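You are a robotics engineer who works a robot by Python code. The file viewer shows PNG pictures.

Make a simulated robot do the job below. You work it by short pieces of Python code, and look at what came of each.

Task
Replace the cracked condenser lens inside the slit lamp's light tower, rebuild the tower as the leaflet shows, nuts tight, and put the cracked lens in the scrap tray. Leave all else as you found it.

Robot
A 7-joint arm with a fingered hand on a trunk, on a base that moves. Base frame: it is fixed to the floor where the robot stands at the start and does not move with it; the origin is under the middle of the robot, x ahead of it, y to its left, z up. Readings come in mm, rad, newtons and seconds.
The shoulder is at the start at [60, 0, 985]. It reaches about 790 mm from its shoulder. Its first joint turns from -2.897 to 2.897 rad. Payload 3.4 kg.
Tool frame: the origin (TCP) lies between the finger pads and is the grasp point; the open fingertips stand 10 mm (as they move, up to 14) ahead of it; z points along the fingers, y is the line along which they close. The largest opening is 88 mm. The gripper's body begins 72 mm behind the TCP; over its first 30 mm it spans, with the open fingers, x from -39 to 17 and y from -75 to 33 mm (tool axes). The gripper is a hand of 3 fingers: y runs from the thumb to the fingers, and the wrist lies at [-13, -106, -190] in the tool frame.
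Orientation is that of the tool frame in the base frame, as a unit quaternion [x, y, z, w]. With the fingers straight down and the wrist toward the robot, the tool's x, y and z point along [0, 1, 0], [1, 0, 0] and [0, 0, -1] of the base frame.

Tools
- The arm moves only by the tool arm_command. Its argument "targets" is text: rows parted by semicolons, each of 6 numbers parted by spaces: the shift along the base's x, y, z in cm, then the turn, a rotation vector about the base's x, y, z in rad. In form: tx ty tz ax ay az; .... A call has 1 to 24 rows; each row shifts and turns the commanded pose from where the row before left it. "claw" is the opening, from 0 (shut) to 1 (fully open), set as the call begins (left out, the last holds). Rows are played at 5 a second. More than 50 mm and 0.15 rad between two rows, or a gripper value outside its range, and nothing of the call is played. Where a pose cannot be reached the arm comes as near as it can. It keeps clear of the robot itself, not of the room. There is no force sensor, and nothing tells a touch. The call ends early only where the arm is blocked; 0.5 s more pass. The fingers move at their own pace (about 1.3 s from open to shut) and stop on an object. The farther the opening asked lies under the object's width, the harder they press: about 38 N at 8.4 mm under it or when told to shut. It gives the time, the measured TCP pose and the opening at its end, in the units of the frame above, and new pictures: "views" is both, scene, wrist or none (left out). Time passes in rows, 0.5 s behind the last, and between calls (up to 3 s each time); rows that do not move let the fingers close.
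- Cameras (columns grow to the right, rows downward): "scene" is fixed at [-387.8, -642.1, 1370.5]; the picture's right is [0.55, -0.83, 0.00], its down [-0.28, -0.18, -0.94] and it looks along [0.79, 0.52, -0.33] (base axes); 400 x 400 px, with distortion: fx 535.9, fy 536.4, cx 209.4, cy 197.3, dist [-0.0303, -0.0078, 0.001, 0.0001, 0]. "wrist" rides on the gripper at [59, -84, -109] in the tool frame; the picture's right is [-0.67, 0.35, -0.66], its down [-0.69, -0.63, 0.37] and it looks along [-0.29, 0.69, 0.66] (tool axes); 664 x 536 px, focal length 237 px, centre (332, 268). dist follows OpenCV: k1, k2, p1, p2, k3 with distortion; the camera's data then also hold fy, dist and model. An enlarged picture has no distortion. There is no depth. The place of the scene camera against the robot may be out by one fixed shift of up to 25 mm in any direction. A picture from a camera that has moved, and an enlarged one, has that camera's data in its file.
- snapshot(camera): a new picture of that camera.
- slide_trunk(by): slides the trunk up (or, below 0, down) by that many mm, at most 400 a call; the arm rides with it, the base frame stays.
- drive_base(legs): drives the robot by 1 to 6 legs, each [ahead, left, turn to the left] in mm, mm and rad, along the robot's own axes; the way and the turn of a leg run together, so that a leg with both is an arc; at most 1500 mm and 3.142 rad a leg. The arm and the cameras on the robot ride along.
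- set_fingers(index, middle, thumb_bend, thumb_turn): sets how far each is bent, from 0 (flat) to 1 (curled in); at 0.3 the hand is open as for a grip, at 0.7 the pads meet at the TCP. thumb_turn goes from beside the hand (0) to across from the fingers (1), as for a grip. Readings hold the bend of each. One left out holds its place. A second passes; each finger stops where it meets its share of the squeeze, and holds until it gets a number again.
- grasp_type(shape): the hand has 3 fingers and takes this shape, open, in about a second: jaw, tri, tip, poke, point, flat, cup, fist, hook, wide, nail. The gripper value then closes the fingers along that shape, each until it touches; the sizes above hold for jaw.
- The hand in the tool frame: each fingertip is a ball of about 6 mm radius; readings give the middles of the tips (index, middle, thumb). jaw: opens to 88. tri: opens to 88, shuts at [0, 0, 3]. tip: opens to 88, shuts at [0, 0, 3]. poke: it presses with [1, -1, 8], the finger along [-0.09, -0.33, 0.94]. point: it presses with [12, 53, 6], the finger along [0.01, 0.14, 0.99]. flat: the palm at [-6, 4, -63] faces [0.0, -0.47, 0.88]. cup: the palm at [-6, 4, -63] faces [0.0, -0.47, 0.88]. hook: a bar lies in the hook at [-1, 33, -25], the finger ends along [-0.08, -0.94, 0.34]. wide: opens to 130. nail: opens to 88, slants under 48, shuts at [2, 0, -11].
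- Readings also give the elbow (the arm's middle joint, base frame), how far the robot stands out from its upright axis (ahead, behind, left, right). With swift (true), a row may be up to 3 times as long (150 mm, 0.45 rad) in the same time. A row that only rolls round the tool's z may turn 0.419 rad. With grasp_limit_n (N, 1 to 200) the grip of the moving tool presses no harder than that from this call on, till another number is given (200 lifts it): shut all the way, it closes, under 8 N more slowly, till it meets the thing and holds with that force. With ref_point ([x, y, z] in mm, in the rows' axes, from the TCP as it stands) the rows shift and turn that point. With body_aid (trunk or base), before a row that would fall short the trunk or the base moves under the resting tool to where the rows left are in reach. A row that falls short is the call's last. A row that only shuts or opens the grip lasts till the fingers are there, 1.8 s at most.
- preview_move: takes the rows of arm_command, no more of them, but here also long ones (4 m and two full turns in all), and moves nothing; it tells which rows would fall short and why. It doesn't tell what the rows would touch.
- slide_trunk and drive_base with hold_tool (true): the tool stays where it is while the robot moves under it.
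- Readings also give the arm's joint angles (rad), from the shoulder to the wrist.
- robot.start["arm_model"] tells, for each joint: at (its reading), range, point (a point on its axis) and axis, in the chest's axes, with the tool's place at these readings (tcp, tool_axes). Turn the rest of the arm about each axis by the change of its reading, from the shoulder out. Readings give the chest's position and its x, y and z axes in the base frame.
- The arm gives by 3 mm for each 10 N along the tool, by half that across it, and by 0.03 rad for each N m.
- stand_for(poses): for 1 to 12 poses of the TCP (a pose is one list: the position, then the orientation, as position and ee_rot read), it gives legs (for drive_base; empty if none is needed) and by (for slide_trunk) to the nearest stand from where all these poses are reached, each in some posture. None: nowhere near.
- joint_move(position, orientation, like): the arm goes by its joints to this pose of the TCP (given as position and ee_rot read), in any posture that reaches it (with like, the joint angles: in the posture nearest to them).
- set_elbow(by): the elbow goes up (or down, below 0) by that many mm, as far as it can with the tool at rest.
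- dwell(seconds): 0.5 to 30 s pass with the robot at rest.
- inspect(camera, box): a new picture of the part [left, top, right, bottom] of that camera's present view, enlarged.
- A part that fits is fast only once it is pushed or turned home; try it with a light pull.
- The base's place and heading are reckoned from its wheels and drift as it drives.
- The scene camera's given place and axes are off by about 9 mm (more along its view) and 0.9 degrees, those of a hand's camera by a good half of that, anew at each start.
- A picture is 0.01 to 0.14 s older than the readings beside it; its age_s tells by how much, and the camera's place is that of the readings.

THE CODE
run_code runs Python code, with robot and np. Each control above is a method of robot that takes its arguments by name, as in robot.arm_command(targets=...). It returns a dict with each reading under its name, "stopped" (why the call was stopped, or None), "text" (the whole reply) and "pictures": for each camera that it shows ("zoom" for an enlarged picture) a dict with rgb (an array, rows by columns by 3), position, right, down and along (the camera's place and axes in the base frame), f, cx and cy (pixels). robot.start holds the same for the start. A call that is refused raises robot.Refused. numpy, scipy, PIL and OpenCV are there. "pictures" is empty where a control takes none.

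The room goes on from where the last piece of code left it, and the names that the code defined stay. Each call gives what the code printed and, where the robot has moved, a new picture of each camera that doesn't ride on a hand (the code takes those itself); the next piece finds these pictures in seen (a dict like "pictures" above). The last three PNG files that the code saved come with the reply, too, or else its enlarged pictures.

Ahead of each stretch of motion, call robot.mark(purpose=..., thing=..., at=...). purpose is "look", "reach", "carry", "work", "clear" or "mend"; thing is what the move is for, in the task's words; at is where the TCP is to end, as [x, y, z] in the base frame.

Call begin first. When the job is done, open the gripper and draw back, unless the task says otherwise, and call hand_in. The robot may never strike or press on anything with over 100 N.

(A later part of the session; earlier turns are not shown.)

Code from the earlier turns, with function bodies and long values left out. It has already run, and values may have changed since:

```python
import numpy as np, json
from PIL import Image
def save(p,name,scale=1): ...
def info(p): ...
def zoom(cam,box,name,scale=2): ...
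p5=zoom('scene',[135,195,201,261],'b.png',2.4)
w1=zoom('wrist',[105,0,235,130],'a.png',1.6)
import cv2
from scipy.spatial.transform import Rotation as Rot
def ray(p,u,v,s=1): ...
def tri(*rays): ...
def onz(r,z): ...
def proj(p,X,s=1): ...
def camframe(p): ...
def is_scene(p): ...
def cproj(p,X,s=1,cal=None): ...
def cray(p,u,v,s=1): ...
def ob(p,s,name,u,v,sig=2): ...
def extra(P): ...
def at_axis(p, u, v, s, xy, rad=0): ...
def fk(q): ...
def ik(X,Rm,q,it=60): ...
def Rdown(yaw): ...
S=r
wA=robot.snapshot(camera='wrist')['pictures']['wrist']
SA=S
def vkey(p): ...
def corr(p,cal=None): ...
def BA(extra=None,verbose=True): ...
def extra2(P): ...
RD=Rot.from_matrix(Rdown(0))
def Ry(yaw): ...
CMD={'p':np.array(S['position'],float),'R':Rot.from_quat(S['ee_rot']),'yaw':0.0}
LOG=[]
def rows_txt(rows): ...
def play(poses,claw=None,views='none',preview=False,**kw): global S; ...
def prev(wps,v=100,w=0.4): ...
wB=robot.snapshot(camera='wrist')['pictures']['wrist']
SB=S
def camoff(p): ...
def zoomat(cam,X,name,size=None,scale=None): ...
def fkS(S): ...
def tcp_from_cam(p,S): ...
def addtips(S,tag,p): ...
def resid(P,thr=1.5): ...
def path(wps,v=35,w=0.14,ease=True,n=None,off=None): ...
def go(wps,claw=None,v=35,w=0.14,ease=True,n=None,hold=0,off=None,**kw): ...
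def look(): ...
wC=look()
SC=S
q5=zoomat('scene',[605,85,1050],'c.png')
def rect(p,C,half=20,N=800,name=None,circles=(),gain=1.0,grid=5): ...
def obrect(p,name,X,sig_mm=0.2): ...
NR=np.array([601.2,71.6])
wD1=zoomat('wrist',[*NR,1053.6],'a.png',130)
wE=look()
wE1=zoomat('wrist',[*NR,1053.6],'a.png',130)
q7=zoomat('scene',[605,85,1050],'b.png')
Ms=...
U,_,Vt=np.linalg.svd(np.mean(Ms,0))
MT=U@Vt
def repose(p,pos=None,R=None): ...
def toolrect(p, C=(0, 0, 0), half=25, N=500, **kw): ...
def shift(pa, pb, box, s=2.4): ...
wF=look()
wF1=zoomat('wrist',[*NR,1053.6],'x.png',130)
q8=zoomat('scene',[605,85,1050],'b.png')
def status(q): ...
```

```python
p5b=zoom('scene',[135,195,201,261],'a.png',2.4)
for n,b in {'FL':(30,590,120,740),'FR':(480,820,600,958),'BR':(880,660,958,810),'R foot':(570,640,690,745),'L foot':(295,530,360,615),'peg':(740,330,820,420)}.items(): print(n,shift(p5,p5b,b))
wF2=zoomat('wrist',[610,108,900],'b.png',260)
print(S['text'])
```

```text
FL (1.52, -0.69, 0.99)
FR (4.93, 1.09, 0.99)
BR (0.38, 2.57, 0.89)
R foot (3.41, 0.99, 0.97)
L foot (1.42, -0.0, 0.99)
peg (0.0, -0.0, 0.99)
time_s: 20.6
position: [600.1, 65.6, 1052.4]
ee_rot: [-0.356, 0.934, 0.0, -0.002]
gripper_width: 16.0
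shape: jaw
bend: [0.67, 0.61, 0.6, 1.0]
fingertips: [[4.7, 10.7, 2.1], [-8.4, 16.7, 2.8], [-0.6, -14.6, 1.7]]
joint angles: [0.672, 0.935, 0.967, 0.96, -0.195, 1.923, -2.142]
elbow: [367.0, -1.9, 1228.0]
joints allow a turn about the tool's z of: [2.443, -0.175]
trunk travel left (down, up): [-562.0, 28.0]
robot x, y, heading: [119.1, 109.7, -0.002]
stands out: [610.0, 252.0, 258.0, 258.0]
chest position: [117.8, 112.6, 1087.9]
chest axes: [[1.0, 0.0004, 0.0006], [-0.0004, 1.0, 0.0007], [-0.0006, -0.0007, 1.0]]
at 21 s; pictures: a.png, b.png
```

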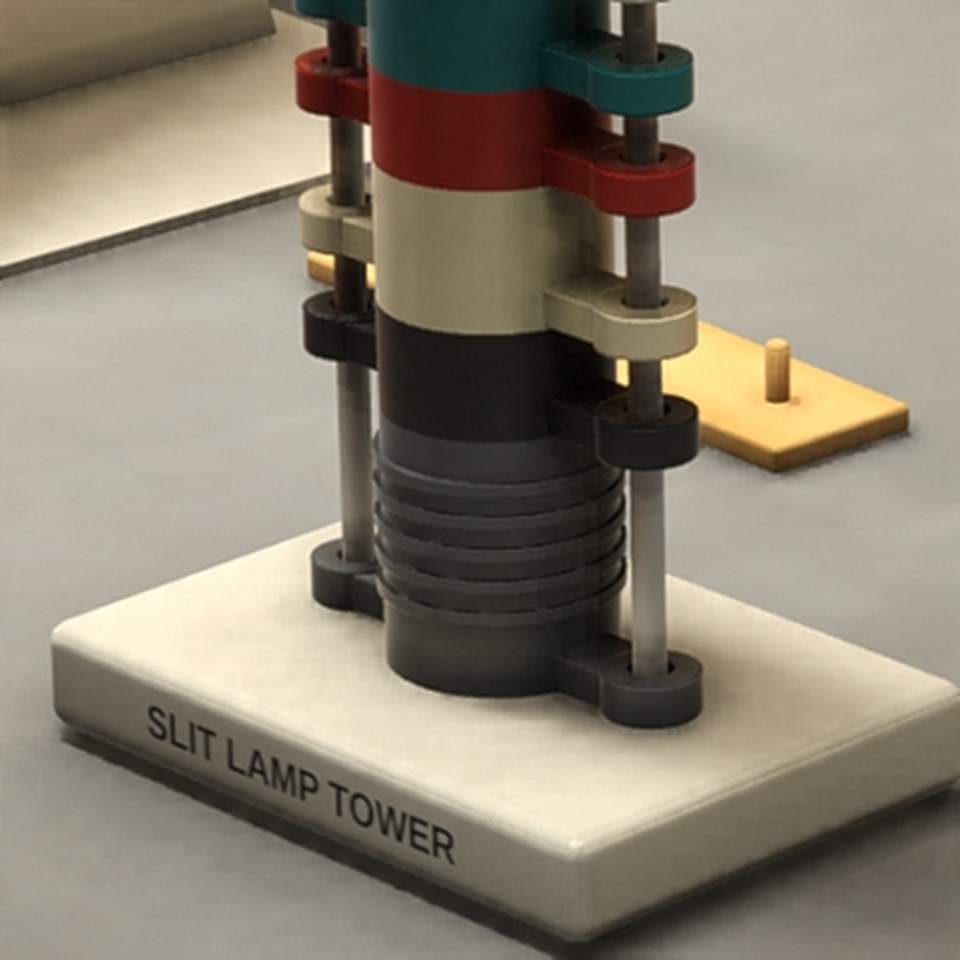

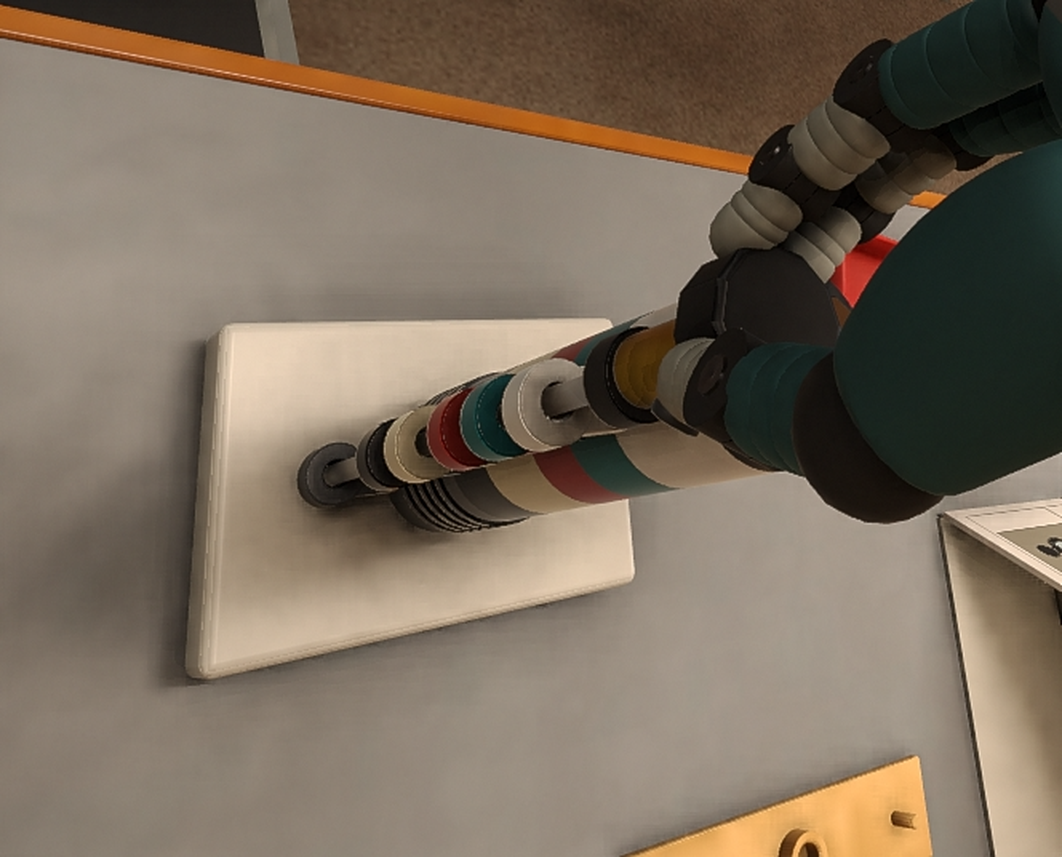

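```python
go([(*NR,1052.8,2.3)],claw=0.45,n=1)
print(S['fingertips'])
wG=look()
wG1=zoomat('wrist',[*NR,1053.6],'x.png',130)
q9=zoomat('scene',[605,85,1050],'b.png'); status(q9)
p5c=zoom('scene',[135,195,201,261],'x.png',2.4)
for n,b in {'FL':(30,590,120,740),'FR':(480,820,600,958),'R foot':(570,640,690,745),'L foot':(295,530,360,615),'R black':(570,400,680,480),'R cream':(570,290,680,372),'R red':(570,150,680,228),'R teal':(570,50,680,128)}.items(): print(n,shift(p5,p5c,b))
Image.fromarray(np.hstack([toolrect(wF1,(0,0,1.6),gain=2),toolrect(wG1,(0,0,1.6),gain=2)])).save('a.png')
```

```text
t 21.9 cmd [ 600.    69.7 1052.8] err [ 1.1 -1.7 -0.6] rot err [-0.001  0.002  0.003] w 40.3 q [ 0.67  0.94  0.97  0.96 -0.2   1.92 -2.14] chest z 1087.6
  > joints allow a turn about the tool's z of: [2.443, -0.175]
[[5.3, 25.2, 3.1], [-9.1, 26.0, 2.1], [0.4, -28.0, 2.1]]
tcp by cam - cmd [ 1.4 -0.4  0.1] fk - cmd [ 2.3 -1.3 -0.1]
R knob bottom (3.6, 1.28, 0.98) R ear (3.79, 1.38, 0.96) white ear (3.7, 0.99, 0.94) L knob bottom (1.33, -0.1, 0.97) L white ear (1.42, -0.1, 0.98)
FL (1.52, -0.69, 0.99)
FR (5.21, 0.59, 1.0)
R foot (3.6, 0.49, 0.98)
L foot (1.42, -0.2, 0.99)
R black (3.7, 0.69, 0.98)
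R cream (3.6, 0.69, 0.96)
R red (3.7, 0.79, 0.99)
R teal (3.7, 0.89, 0.98)
at 22 s; pictures: scene, b.png, x.png, a.png
```

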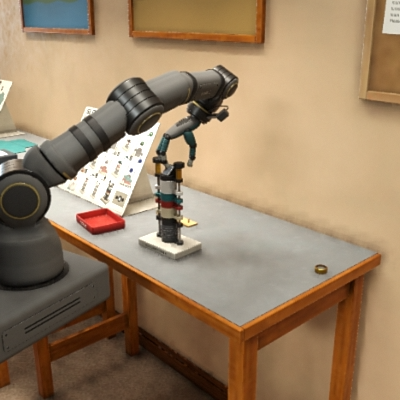

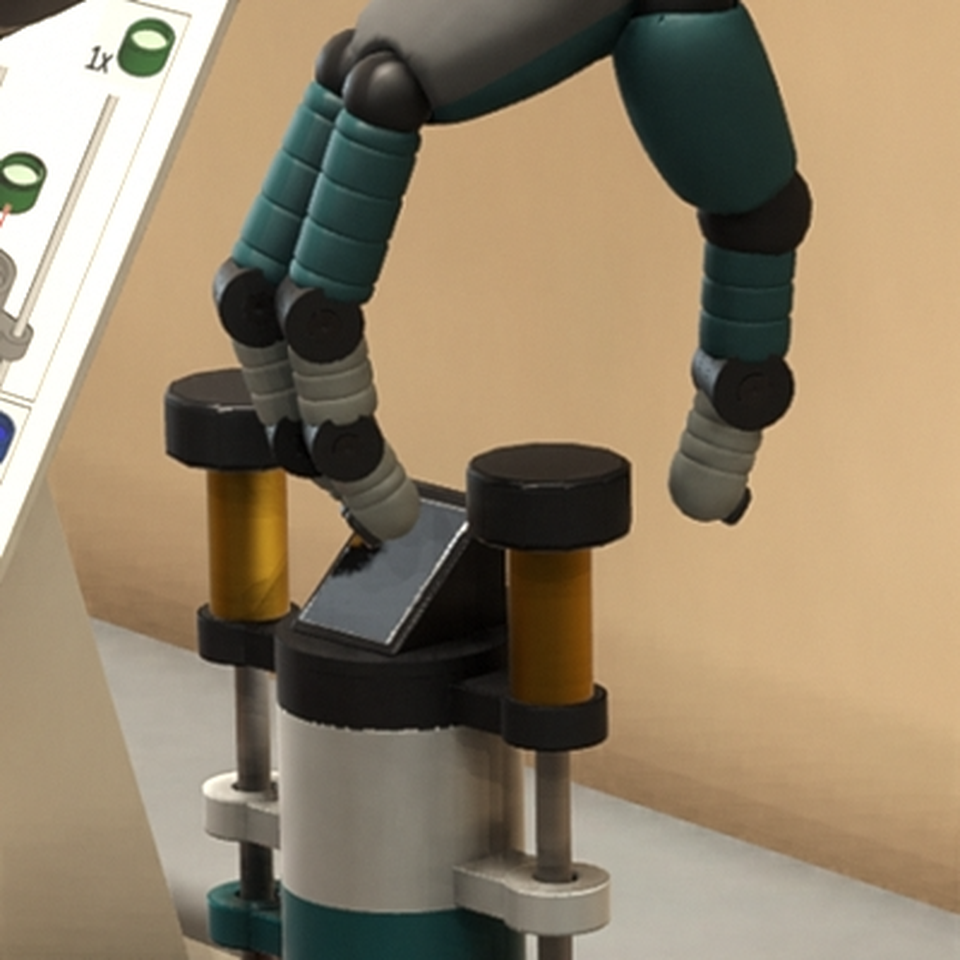

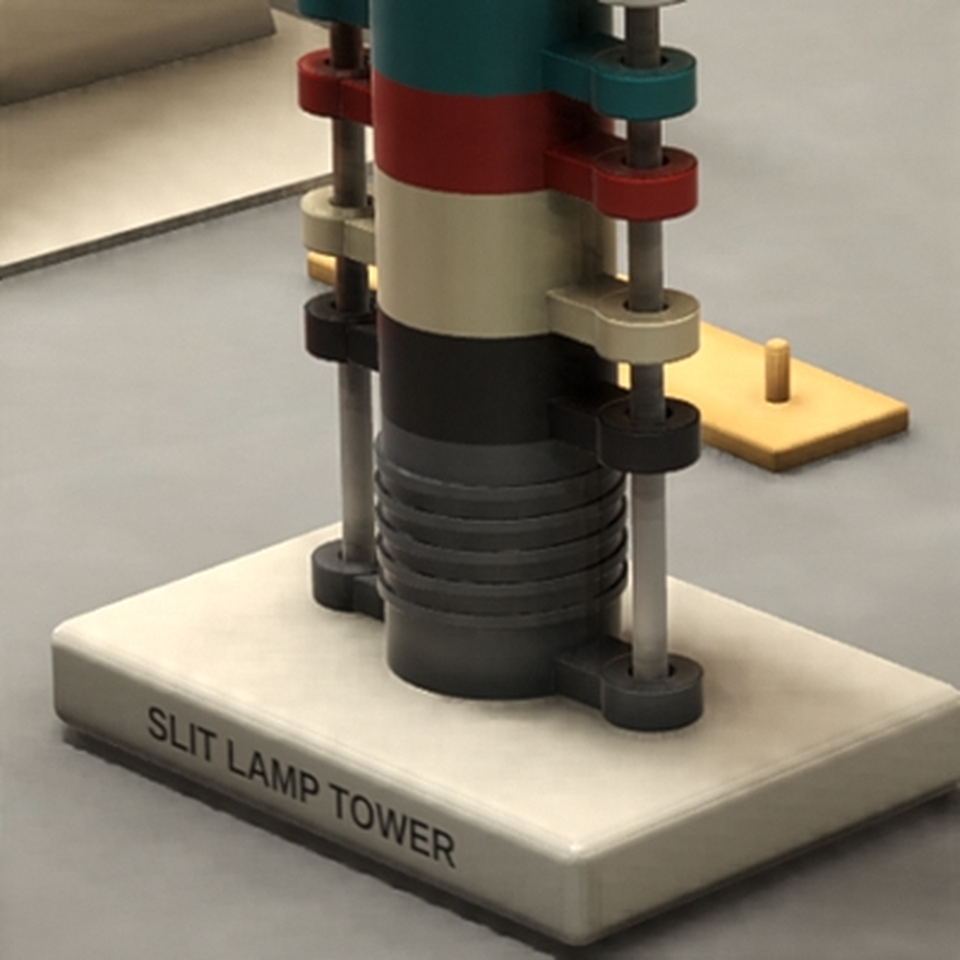

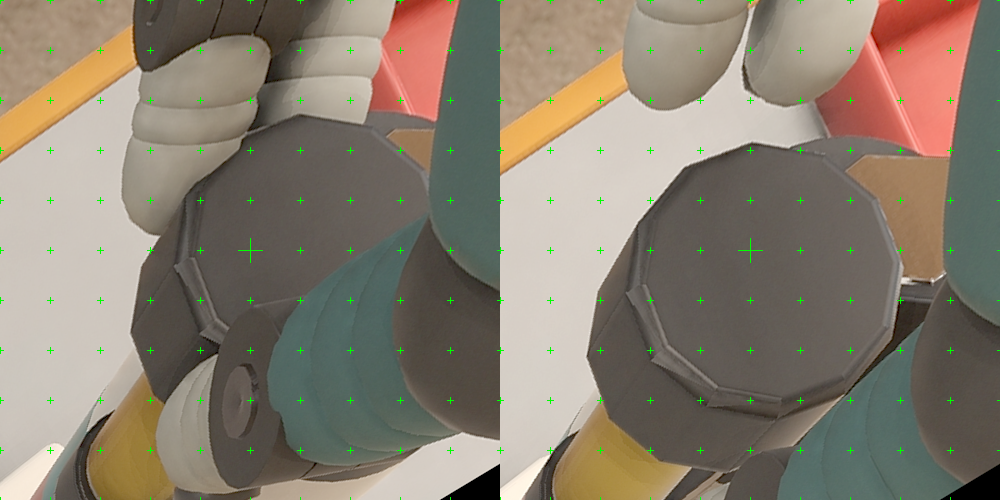

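```python
OFF=np.array([-1.4,0.2,0.])
def report():
    Rm=Rot.from_quat(S['ee_rot']); LOG.append((CMD['p'].copy(),CMD['R'],S))
    e=(np.array(S['position'])-CMD['p']); f=fkS(S)-CMD['p']
    print('t',S['time_s'],'cmd',CMD['p'].round(1),'yaw',round(CMD['yaw'],2),'err',e.round(1),'fk',f.round(1),'rot',(Rm*CMD['R'].inv()).as_rotvec().round(3),'w',S['gripper_width'],'q',np.round(S['joint angles'],2),'cz',S['chest position'][2])
    known={'time_s','position','ee_rot','gripper_width','shape','bend','fingertips','joint angles','elbow','trunk travel left (down, up)','robot x, y, heading','stands out','chest position','chest axes',"joints allow a turn about the tool's z of"}
    for l in S['text'].split('\n'):
        if l.split(':')[0] not in known: print('  >',l)
def roll(xy,z,yaw,w=0.3,claw=None,**kw):
    """open-hand wind: first and last rows carry the shift, the rest are pure rolls"""
    global S
    g0=CMD['p']+CMD['R'].apply(OFF); g1=np.array([*xy,z],float); d=yaw-CMD['yaw']; s=np.sign(d)
    n=int(np.ceil((abs(d)-0.26)/w)); rows=[np.r_[(g1-g0)/10,0,0,0.13*s]]+[np.r_[0,0,0,0,0,(d-0.26*s)/n]]*n+[np.r_[0,0,0,0,0,0.13*s]]
    a=dict(targets=rows_txt(rows),ref_point=[float(x) for x in CMD['R'].apply(OFF)],**kw)
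    if claw is not None: a['claw']=claw
    S=robot.arm_command(**a)
    CMD['R']=Ry(yaw); CMD['yaw']=yaw; CMD['p']=g1-CMD['R'].apply(OFF); report()
    if S['stopped']: print('STOPPED',S['stopped'])
def play(poses,claw=None,views='none',**kw):
    global S
    out=None; n=len(poses); parts=int(np.ceil(n/24)); m=int(np.ceil(n/parts))
    for k in range(0,n,m):
        p,R=CMD['p'],CMD['R']; rows=[]
        for pp,RR_ in poses[k:k+m]:
            rows.append(np.r_[(np.array(pp)-p)/10,(RR_*R.inv()).as_rotvec()]); p,R=np.array(pp,float),RR_
        a=dict(targets=rows_txt(rows),**kw)
        if claw is not None: a['claw']=claw
        out=robot.arm_command(**a); S=out
        CMD['p'],CMD['R']=p,R
        if out['stopped']:
            report(); raise RuntimeError('STOPPED '+str(out['stopped']))
    return out
def go(wps,claw=None,v=35,w=0.14,ease=True,n=None,hold=0,off=None,**kw):
    Q=path(wps,v,w,ease,n,off)
    Q=list(Q)+[Q[-1]]*hold
    o=play([(q[:3],Ry(q[3])) for q in Q],claw=claw,**kw); CMD['yaw']=Q[-1][3]; report(); return o
def grip(claw,limit=None):
    global S
    a=dict(targets='0 0 0 0 0 0',claw=claw)
    if limit: a['grasp_limit_n']=limit
    S=robot.arm_command(**a); report(); print('   tips',S['fingertips'])
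NR=np.array([604.3,69.3]); NL=np.array([619.05,144.05])
robot.mark(purpose='work',thing='unscrew right nut',at=[*NR,1053])
roll(NR+[0,0.6],1053.0,-2.3,w=0.28)
wH1=zoomat('wrist',[*NR,1053.6],'x.png',130)
qa=zoomat('scene',[605,85,1050],'b.png'); status(qa)
Image.fromarray(toolrect(wH1,(0,0,1.6),N=750,gain=2)).save('a.png')
```

```text
t 26.1 cmd [ 605.5   69.1 1053. ] yaw -2.3 err [-1.3 -0.1  1.1] fk [ 0.  -0.8  0.3] rot [-0.001 -0.002 -0.001] w 40.0 q [ 0.3   0.7   0.64  1.18 -0.74  1.94  2.57] cz 1087.6
R knob bottom (-44.18, 14.52, 0.89) R ear (3.79, 1.28, 0.96) white ear (3.7, 0.99, 0.94) L knob bottom (1.42, -0.0, 0.99) L white ear (1.42, -0.1, 0.98)
at 26 s; pictures: scene, x.png, b.png, a.png
```

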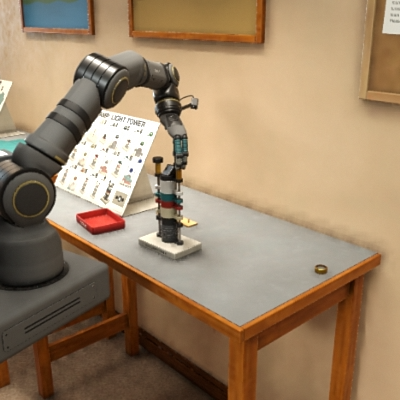

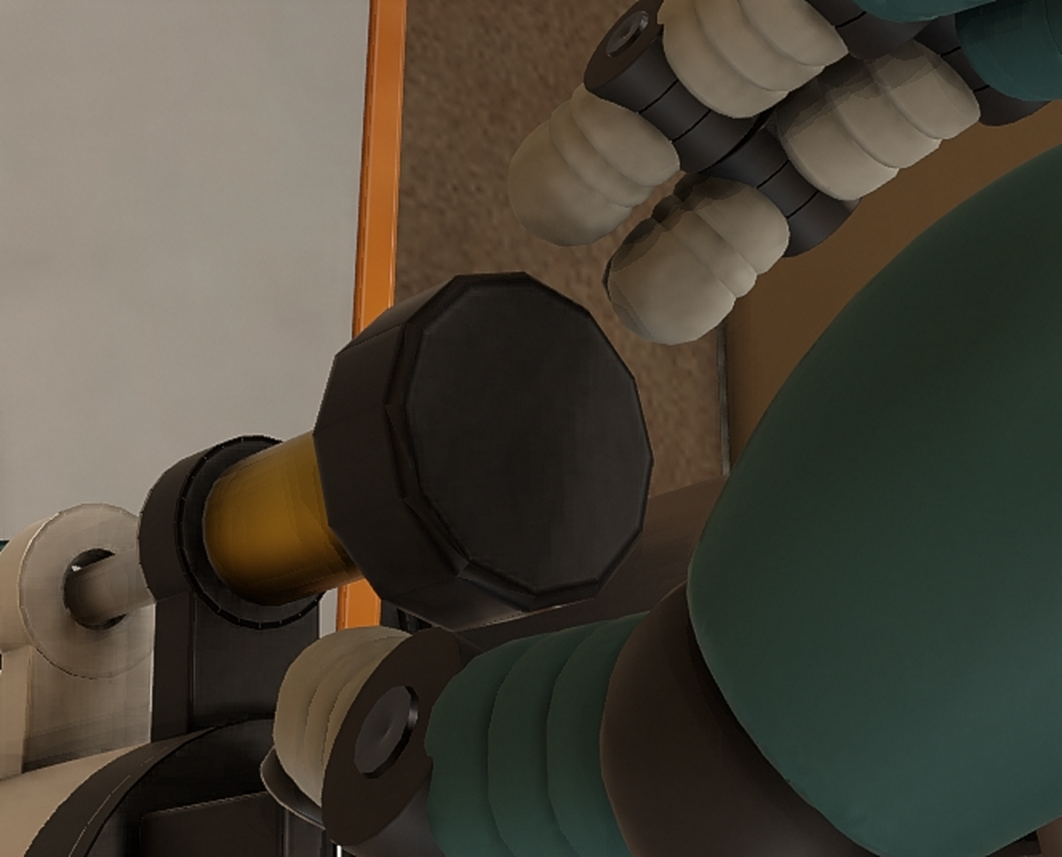

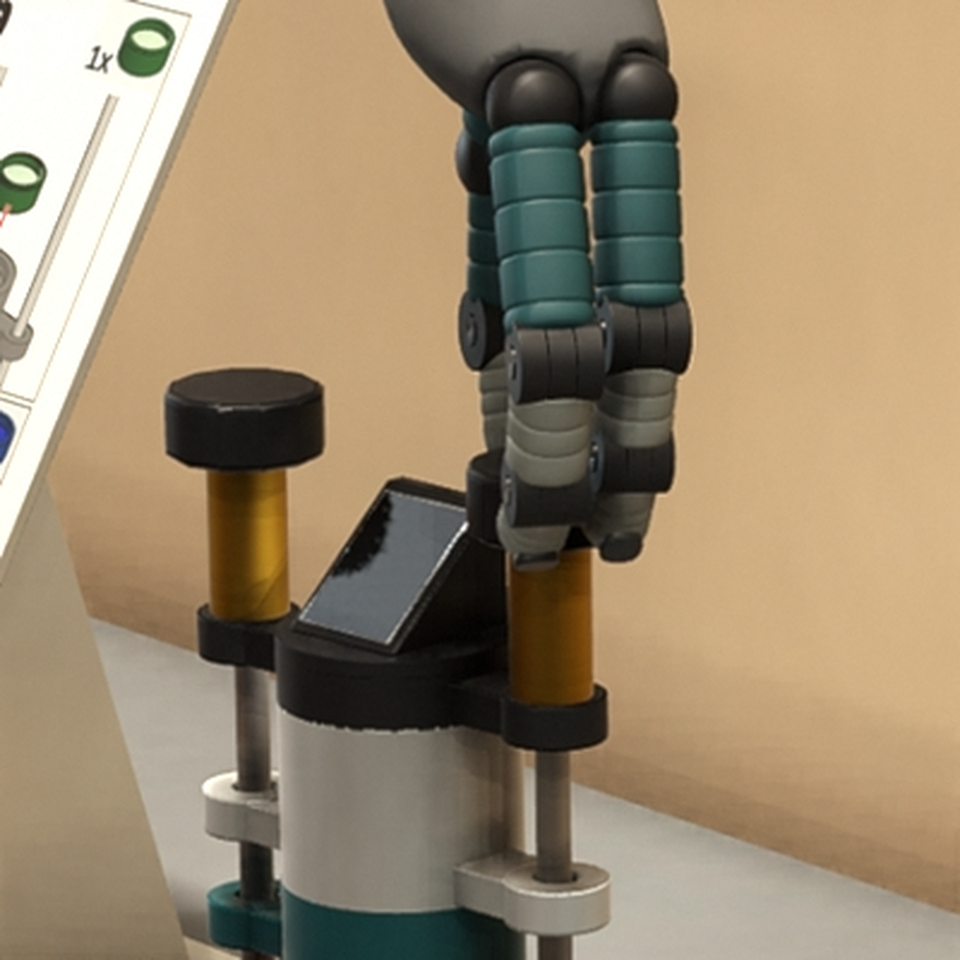

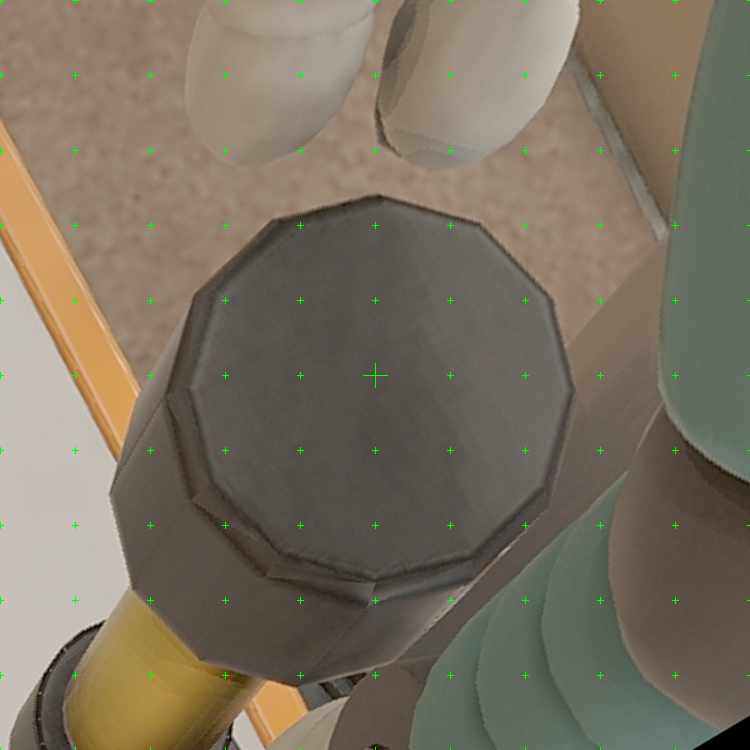

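```python
DC=np.array([-0.4,1.2])
grip(0.0,14)
wI0=zoomat('wrist',[*NR,1053.6],'x.png',130)
go([(*(NR+DC),1053.6,0.0)])
print(S['fingertips'])
wI1=zoomat('wrist',[*NR,1053.6],'x.png',130)
qb=zoomat('scene',[605,85,1050],'b.png'); status(qb)
Image.fromarray(np.hstack([toolrect(wI0,(0,0,1.6),gain=2),toolrect(wI1,(0,0,1.6),gain=2)])).save('a.png')
```

```text
t 27.6 cmd [ 605.5   69.1 1053. ] yaw -2.3 err [ 0.1 -1.3  2.1] fk [ 0.6 -1.3  0.3] rot [-0.002 -0.006  0.002] w 21.8 q [ 0.3   0.7   0.64  1.18 -0.74  1.93  2.56] cz 1087.6
   tips [[5.2, 16.8, 3.2], [-10.8, 16.2, 3.1], [-0.3, -18.1, 1.0]]
t 31.8 cmd [ 603.7   71.9 1053.6] yaw 0.0 err [ 0.7 -2.5  1.6] fk [ 0.7 -3.1 -0.8] rot [-0.003 -0.003  0.003] w 20.2 q [ 0.7  -0.01  0.53  2.04  0.24  0.49 -0.35] cz 1087.8
[[5.5, 15.9, 2.9], [-8.4, 15.2, 4.0], [0.6, -16.5, 2.0]]
R knob bottom (3.7, 1.58, 0.98) R ear (3.79, 1.68, 0.97) white ear (3.79, 0.89, 0.95) L knob bottom (1.42, -0.0, 0.99) L white ear (1.42, -0.1, 0.98)
at 32 s; pictures: scene, x.png, b.png, a.png
```

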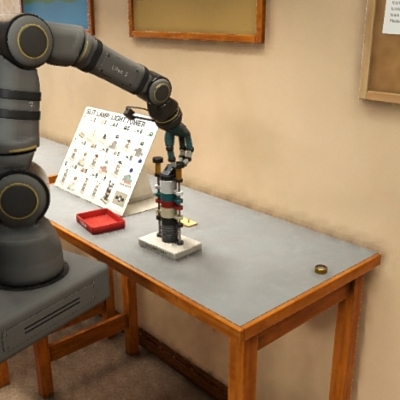

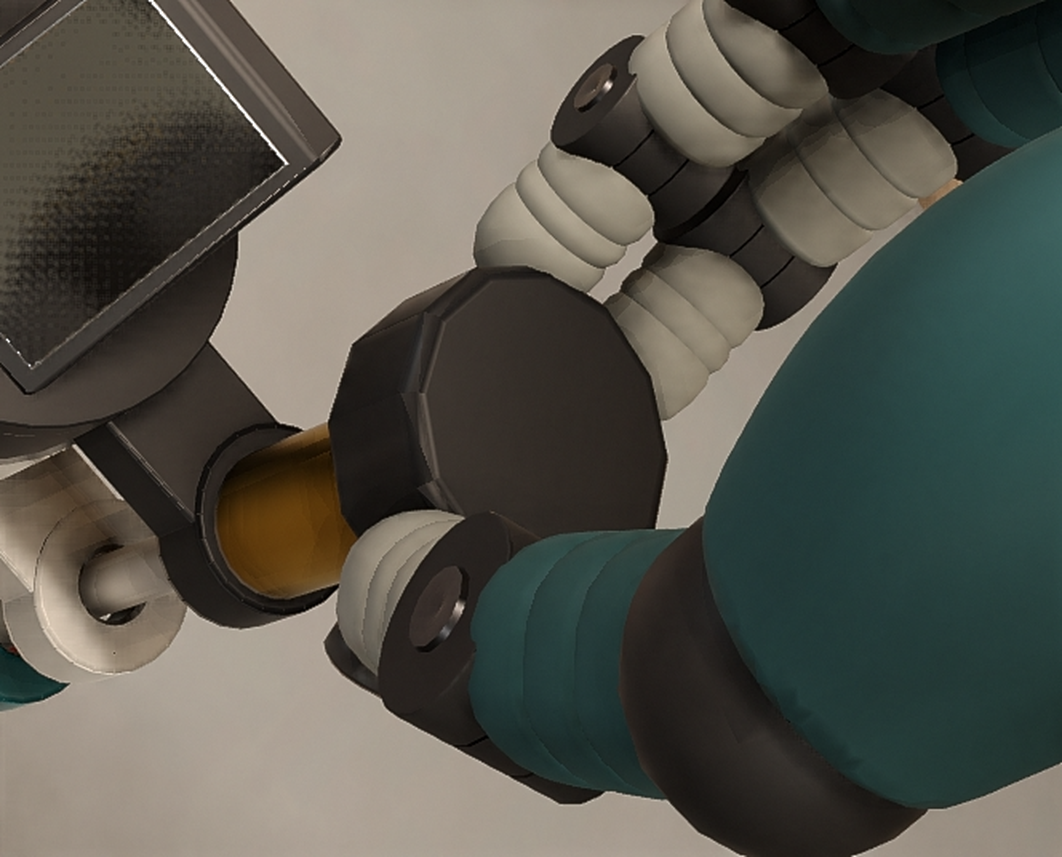

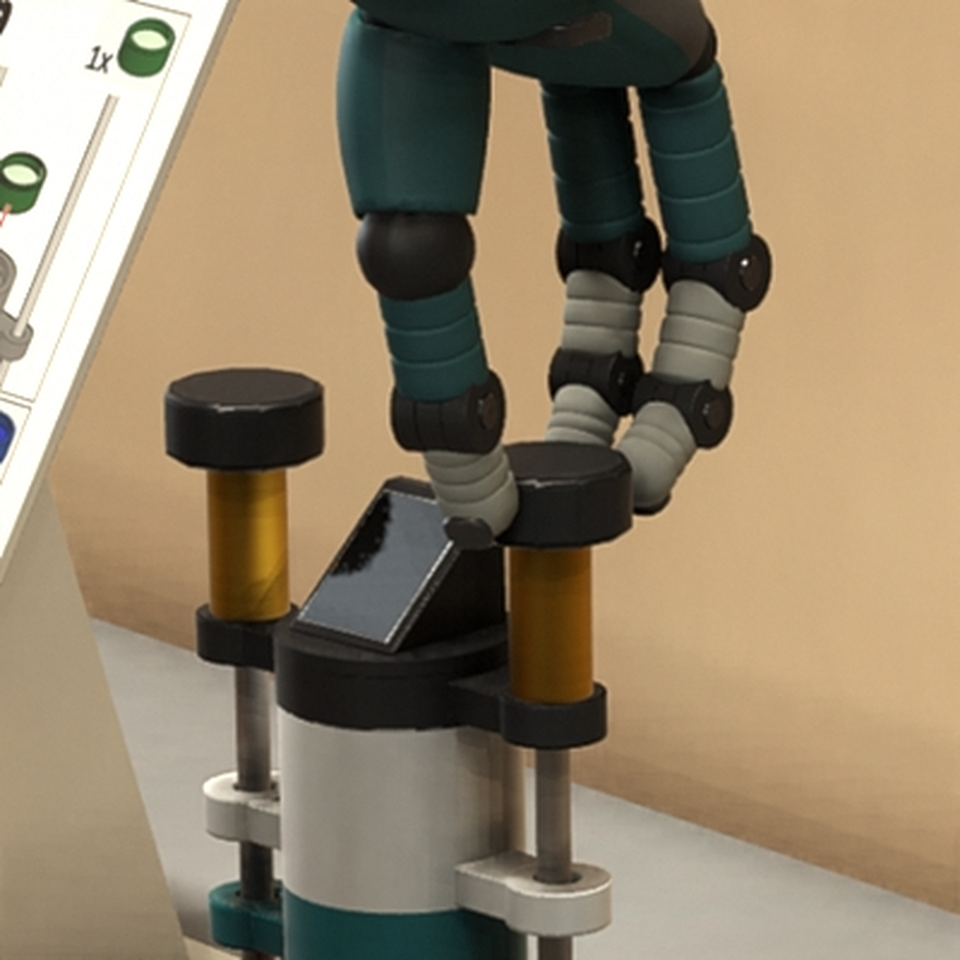

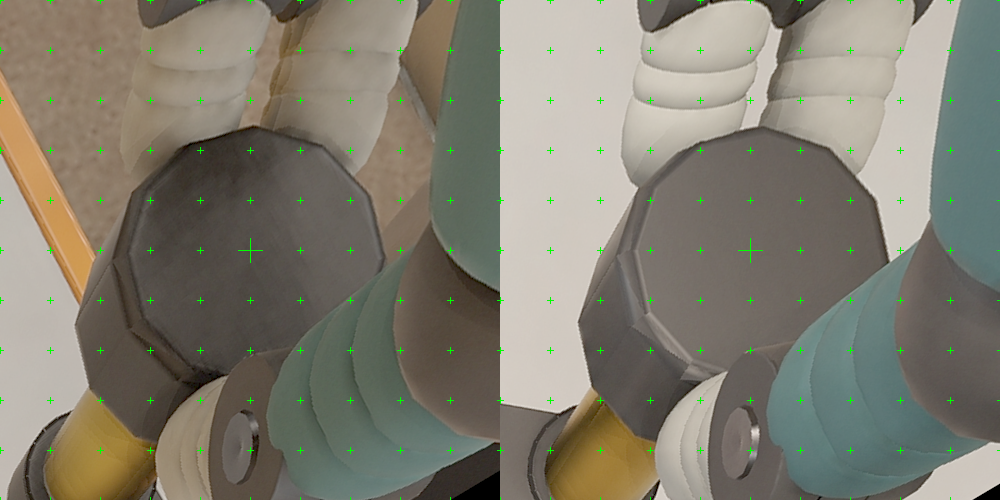

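```python
go([(*(NR+DC),1055.0,2.3)])
print(S['fingertips'])
wJ1=zoomat('wrist',[*NR,1053.6],'x.png',130)
qc=zoomat('scene',[605,85,1050],'b.png'); status(qc)
Image.fromarray(np.hstack([toolrect(wI1,(0,0,1.6),gain=2),toolrect(wJ1,(0,0,1.0),gain=2)])).save('a.png')
```

```text
t 36.4 cmd [ 603.    69.4 1055. ] yaw 2.3 err [ 0.1 -0.8  0.7] fk [ 1.3 -1.9  0.9] rot [ 0.002  0.001 -0.001] w 20.9 q [ 0.56  0.86  0.7   0.94 -0.01  1.92 -2.24] cz 1089.2
[[5.5, 15.9, 2.9], [-8.4, 15.2, 4.0], [0.9, -17.7, 1.8]]
R knob bottom (3.6, 1.98, 0.98) R ear (3.32, 1.98, 0.97) white ear (3.7, 0.69, 0.96) L knob bottom (1.42, -0.0, 0.99) L white ear (1.52, -0.1, 0.98)
at 36 s; pictures: scene, x.png, b.png, a.png
```

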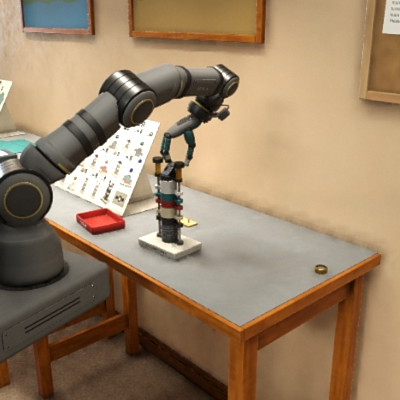

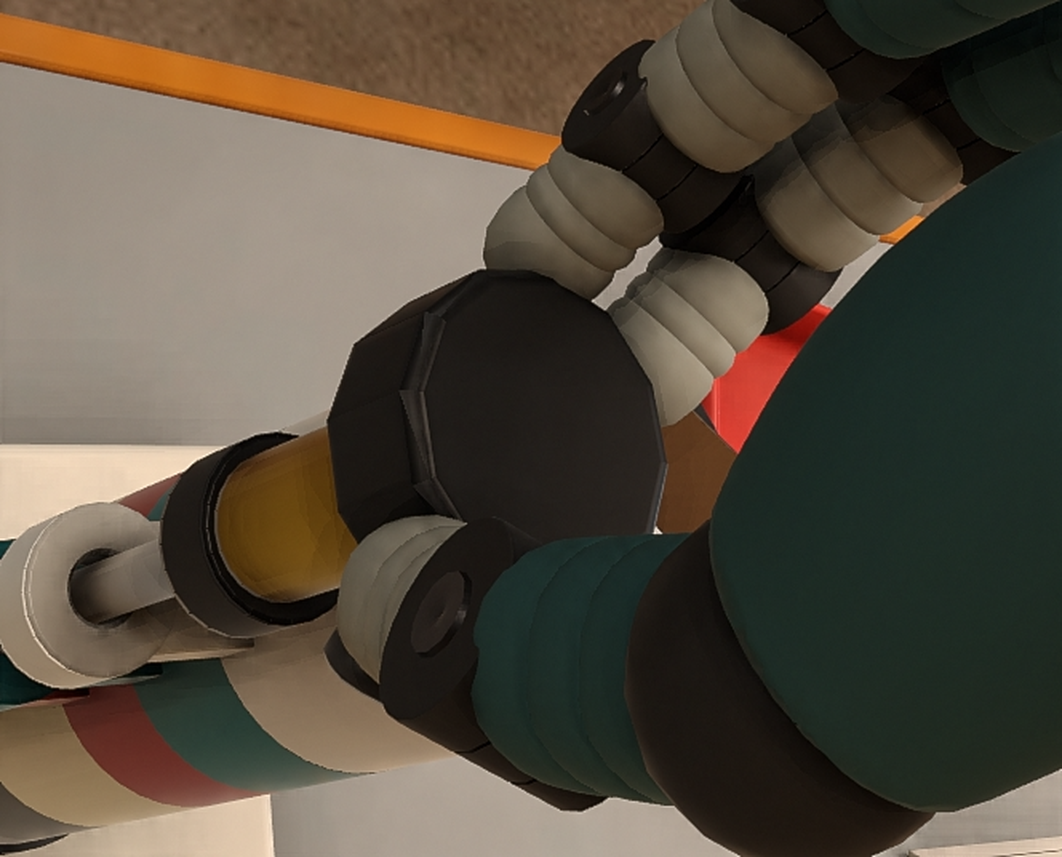

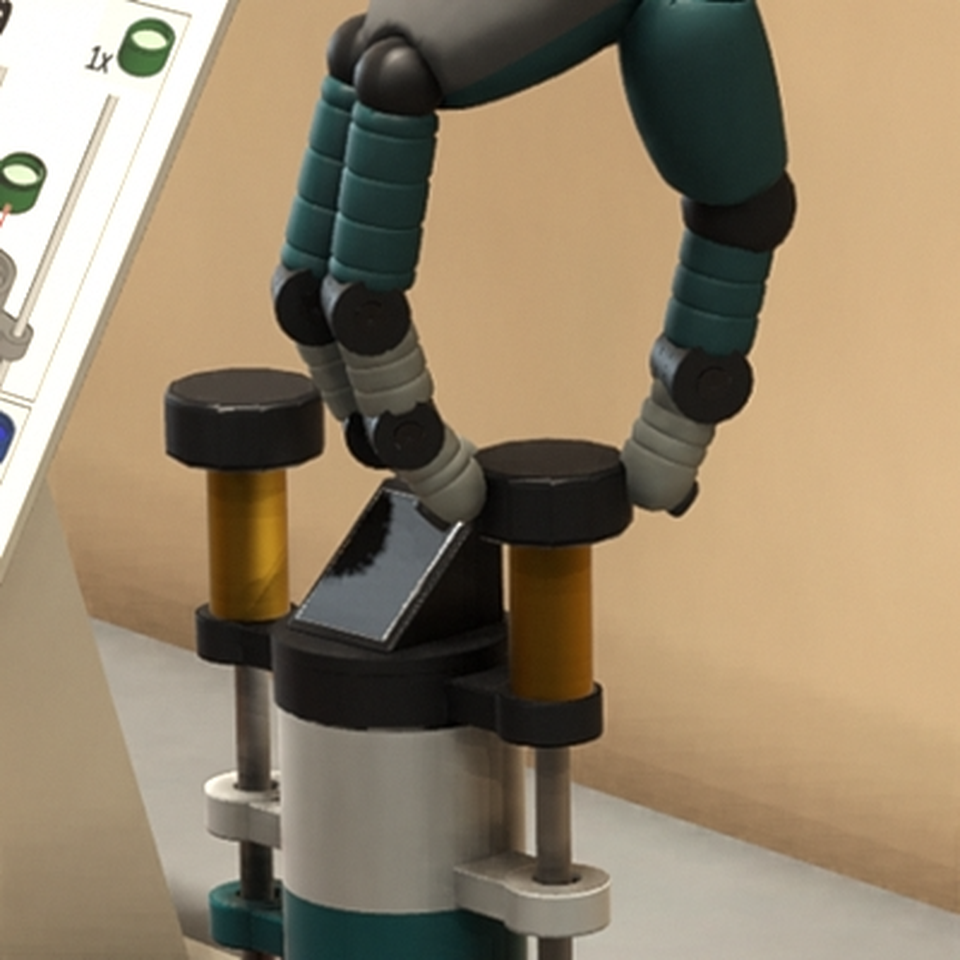

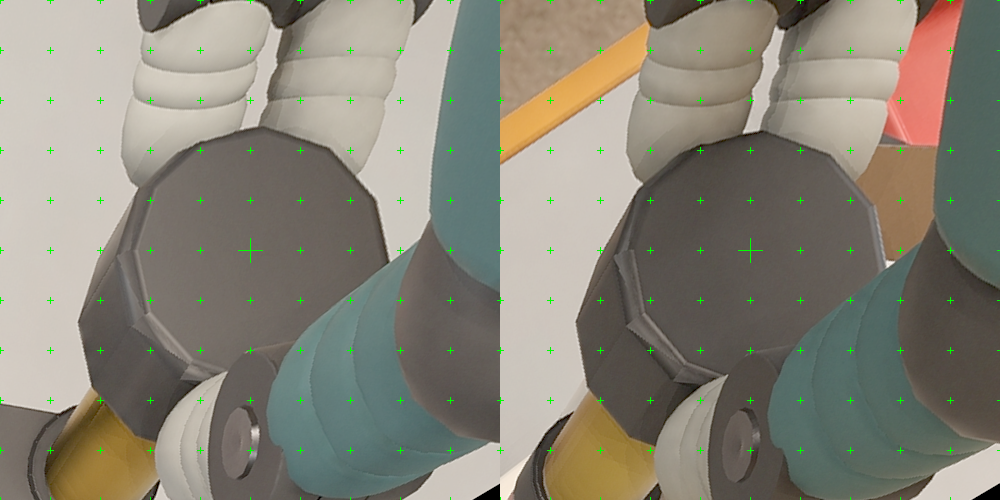

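```python
def lshift(pa,pb,box,s=2.4,rng=40):
    l,t,r,b=[int(x/s) for x in box]; k=4
    A=cv2.resize(pa['rgb'][t:b,l:r].astype(np.float32),None,fx=k,fy=k,interpolation=cv2.INTER_CUBIC)
    ox=int(round(pb['cx']-pa['cx'])); oy=int(round(pb['cy']-pa['cy']))
    L=max(0,l+ox-rng); T=max(0,t+oy-rng)
    B=cv2.resize(pb['rgb'][T:b+oy+rng,L:r+ox+rng].astype(np.float32),None,fx=k,fy=k,interpolation=cv2.INTER_CUBIC)
    m=cv2.matchTemplate(B,A,cv2.TM_CCOEFF_NORMED); _,mx,_,loc=cv2.minMaxLoc(m)
    du=(L+loc[0]/k-pb['cx'])-(l-pa['cx']); dv=(T+loc[1]/k-pb['cy'])-(t-pa['cy'])
    return np.array([round(du*1230/pa['f'],2),round(-dv*1230/pa['f']/0.96,2),round(mx,2)])
shift=lshift
def nutR(q): return lshift(q5,q,(470,535,585,600))
def stroke_off(N,z,y0=-2.3,y1=2.3,lift=2.0):
    grip(0.45)
    roll(N+DC,z,y0,w=0.3)
    grip(0.0,14)
    go([(*(N+DC),z+lift,y1)],w=0.148)
TURN_R=4.5+4.6
rise=2.0
for i in range(2):
    stroke_off(NR,1051.8+rise)
    TURN_R+=4.6
    q=zoomat('scene',[605,85,1050],'b.png'); status(q); k=nutR(q); print('knob',k,'turns',TURN_R/6.283)
    d=k[1]-rise; rise=k[1]
    if d>1.2 or d<0.4 or abs(k[0]-3.6)>1: break
wJ1=zoomat('wrist',[*NR,1053.6],'a.png',130)
```

```text
t 37.8 cmd [ 603.    69.4 1055. ] yaw 2.3 err [ 1.  -1.5  0.7] fk [ 1.3 -2.   1.2] rot [ 0.002  0.001 -0.001] w 38.0 q [ 0.56  0.86  0.7   0.93 -0.01  1.92 -2.24] cz 1089.2
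   tips [[4.8, 25.4, 2.6], [-10.2, 26.1, 3.9], [-0.5, -26.4, 2.5]]
t 42.2 cmd [ 605.1   69.7 1053.8] yaw -2.3 err [ 0.9 -0.9  0.7] fk [ 1.6 -2.   1.5] rot [-0.001 -0.004  0.003] w 38.2 q [ 0.25  0.68  0.56  1.18 -0.7   1.92  2.54] cz 1088.8
t 43.6 cmd [ 605.1   69.7 1053.8] yaw -2.3 err [ 1.1 -1.2  0.5] fk [ 2.1 -2.   1.3] rot [-0.001 -0.004  0.003] w 21.7 q [ 0.25  0.68  0.56  1.18 -0.7   1.92  2.54] cz 1088.8
   tips [[5.2, 17.3, 3.6], [-8.3, 17.5, 3.7], [0.6, -17.0, 2.6]]
t 51.4 cmd [ 603.    69.4 1055.8] yaw 2.3 err [ 1.4 -1.3  0.2] fk [ 1.8 -2.2  0.8] rot [ 0.003 -0.001  0.003] w 19.7 q [ 0.55  0.85  0.67  0.93  0.    1.93 -2.26] cz 1089.2
R knob bottom [3.6  2.67 0.99] R ear [3.32 2.37 0.97] white ear [3.7  0.69 0.96] L knob bottom [ 1.42 -0.    0.99] L white ear [ 1.52 -0.    0.98]
knob [3.32 2.57 0.86] turns 2.180487028489575
t 52.6 cmd [ 603.    69.4 1055.8] yaw 2.3 err [1.1 0.8 0.9] fk [ 1.3 -1.3  1.1] rot [ 0.003 -0.001  0.001] w 39.4 q [ 0.55  0.85  0.67  0.93  0.    1.92 -2.25] cz 1089.2
   tips [[5.7, 26.1, 2.9], [-8.4, 25.6, 3.0], [1.1, -26.2, 2.2]]
t 56.5 cmd [ 605.1   69.7 1054.4] yaw -2.3 err [1.2 0.5 0.4] fk [1.7 0.2 0.9] rot [-0.005 -0.002  0.002] w 39.9 q [ 0.27  0.69  0.6   1.18 -0.72  1.93  2.56] cz 1089.2
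t 57.9 cmd [ 605.1   69.7 1054.4] yaw -2.3 err [-0.2 -1.5  1.2] fk [ 1.4 -1.8  0.7] rot [-0.005 -0.002  0.003] w 22.3 q [ 0.28  0.69  0.6   1.18 -0.73  1.93  2.55] cz 1089.1
   tips [[4.5, 17.4, 3.4], [-10.1, 16.5, 3.3], [0.3, -17.4, 1.9]]
t 65.4 cmd [ 603.    69.4 1056.4] yaw 2.3 err [ 0.2 -1.5  2. ] fk [ 1.  -2.3  1.7] rot [ 0.003 -0.003 -0.003] w 20.6 q [ 0.54  0.84  0.65  0.93  0.02  1.92 -2.26] cz 1088.9
R knob bottom [3.6  3.36 0.98] R ear [3.32 2.37 0.97] white ear [3.6  0.69 0.96] L knob bottom [ 1.42 -0.    0.99] L white ear [ 1.52 -0.    0.98]
knob [3.32 3.26 0.86] turns 2.9126213592233006
at 65 s; pictures: scene, b.png, a.png
```

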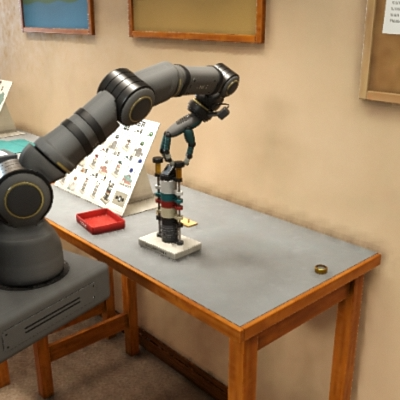

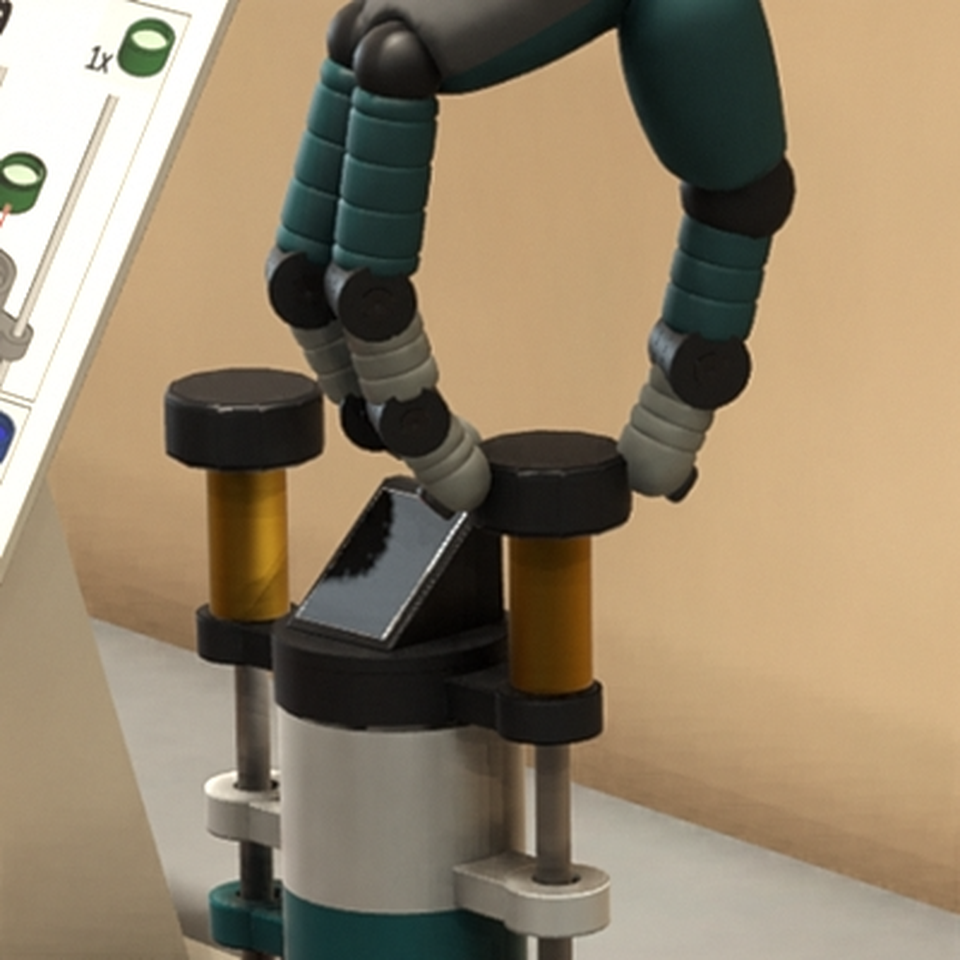

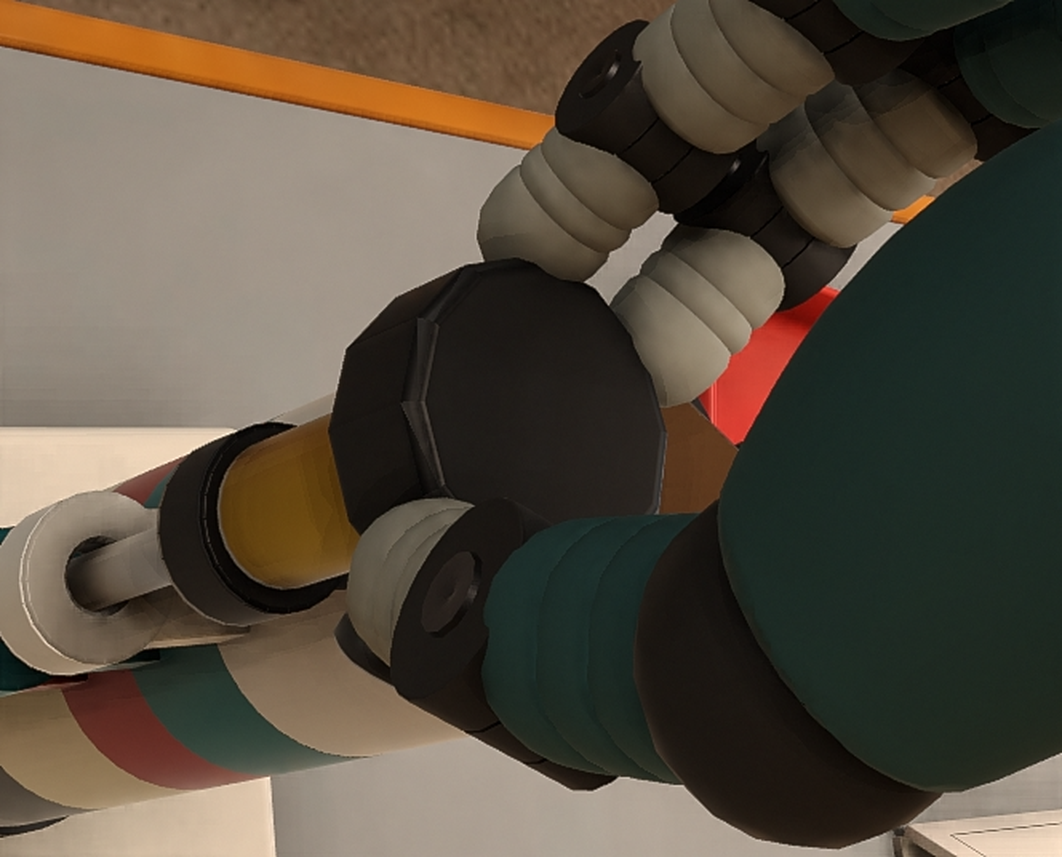

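```python
def nutR(q): return lshift(q5,q,(490,540,570,600))
rise=3.36
def quiet(f,*a,**k):
    import io,contextlib
    b=io.StringIO()
    with contextlib.redirect_stdout(b): r=f(*a,**k)
    t=b.getvalue().strip().split('\n')
    for l in t:
        if 'STOP' in l or l.startswith('  >'): print(l)
    print(t[-1]); return r
for i in range(3):
    quiet(stroke_off,NR,1050.4+rise,lift=2.2)
    TURN_R+=4.6
    q=zoomat('scene',[605,85,1050],'b.png'); status(q); k=nutR(q); print('knob',k,'turns',TURN_R/6.283)
    d=k[1]-rise; rise=k[1]
    if d>1.1 or d<0.5 or abs(k[0]-3.6)>1: break
wJ1=zoomat('wrist',[*NR,1053.6],'a.png',130)
```

```text
t 80.0 cmd [ 603.    69.4 1056. ] yaw 2.3 err [ 0.7 -1.7  2.1] fk [ 2.  -1.5  2.3] rot [ 0.005 -0.002  0.001] w 18.8 q [ 0.52  0.83  0.6   0.93  0.05  1.93 -2.28] cz 1089.3
R knob bottom [3.6  3.95 0.98] R ear [3.32 2.37 0.98] white ear [3.6  0.69 0.95] L knob bottom [ 1.33 -0.    0.99] L white ear [ 1.52 -0.    0.98]
knob [3.6  3.95 0.98] turns 3.6447556899570266
t 94.7 cmd [ 603.    69.4 1056.6] yaw 2.3 err [ 0.9 -1.6  3.6] fk [ 1.1 -2.   3. ] rot [ 0.001  0.003 -0.007] w 18.5 q [ 0.52  0.83  0.61  0.92  0.05  1.93 -2.27] cz 1088.8
R knob bottom [2.94 6.32 0.97] R ear [3.32 1.88 0.98] white ear [3.6  0.69 0.96] L knob bottom [ 1.33 -0.    0.99] L white ear [ 1.52 -0.1   0.98]
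knob [2.94 6.32 0.97] turns 4.376890020690753
at 95 s; pictures: scene, b.png, a.png
```

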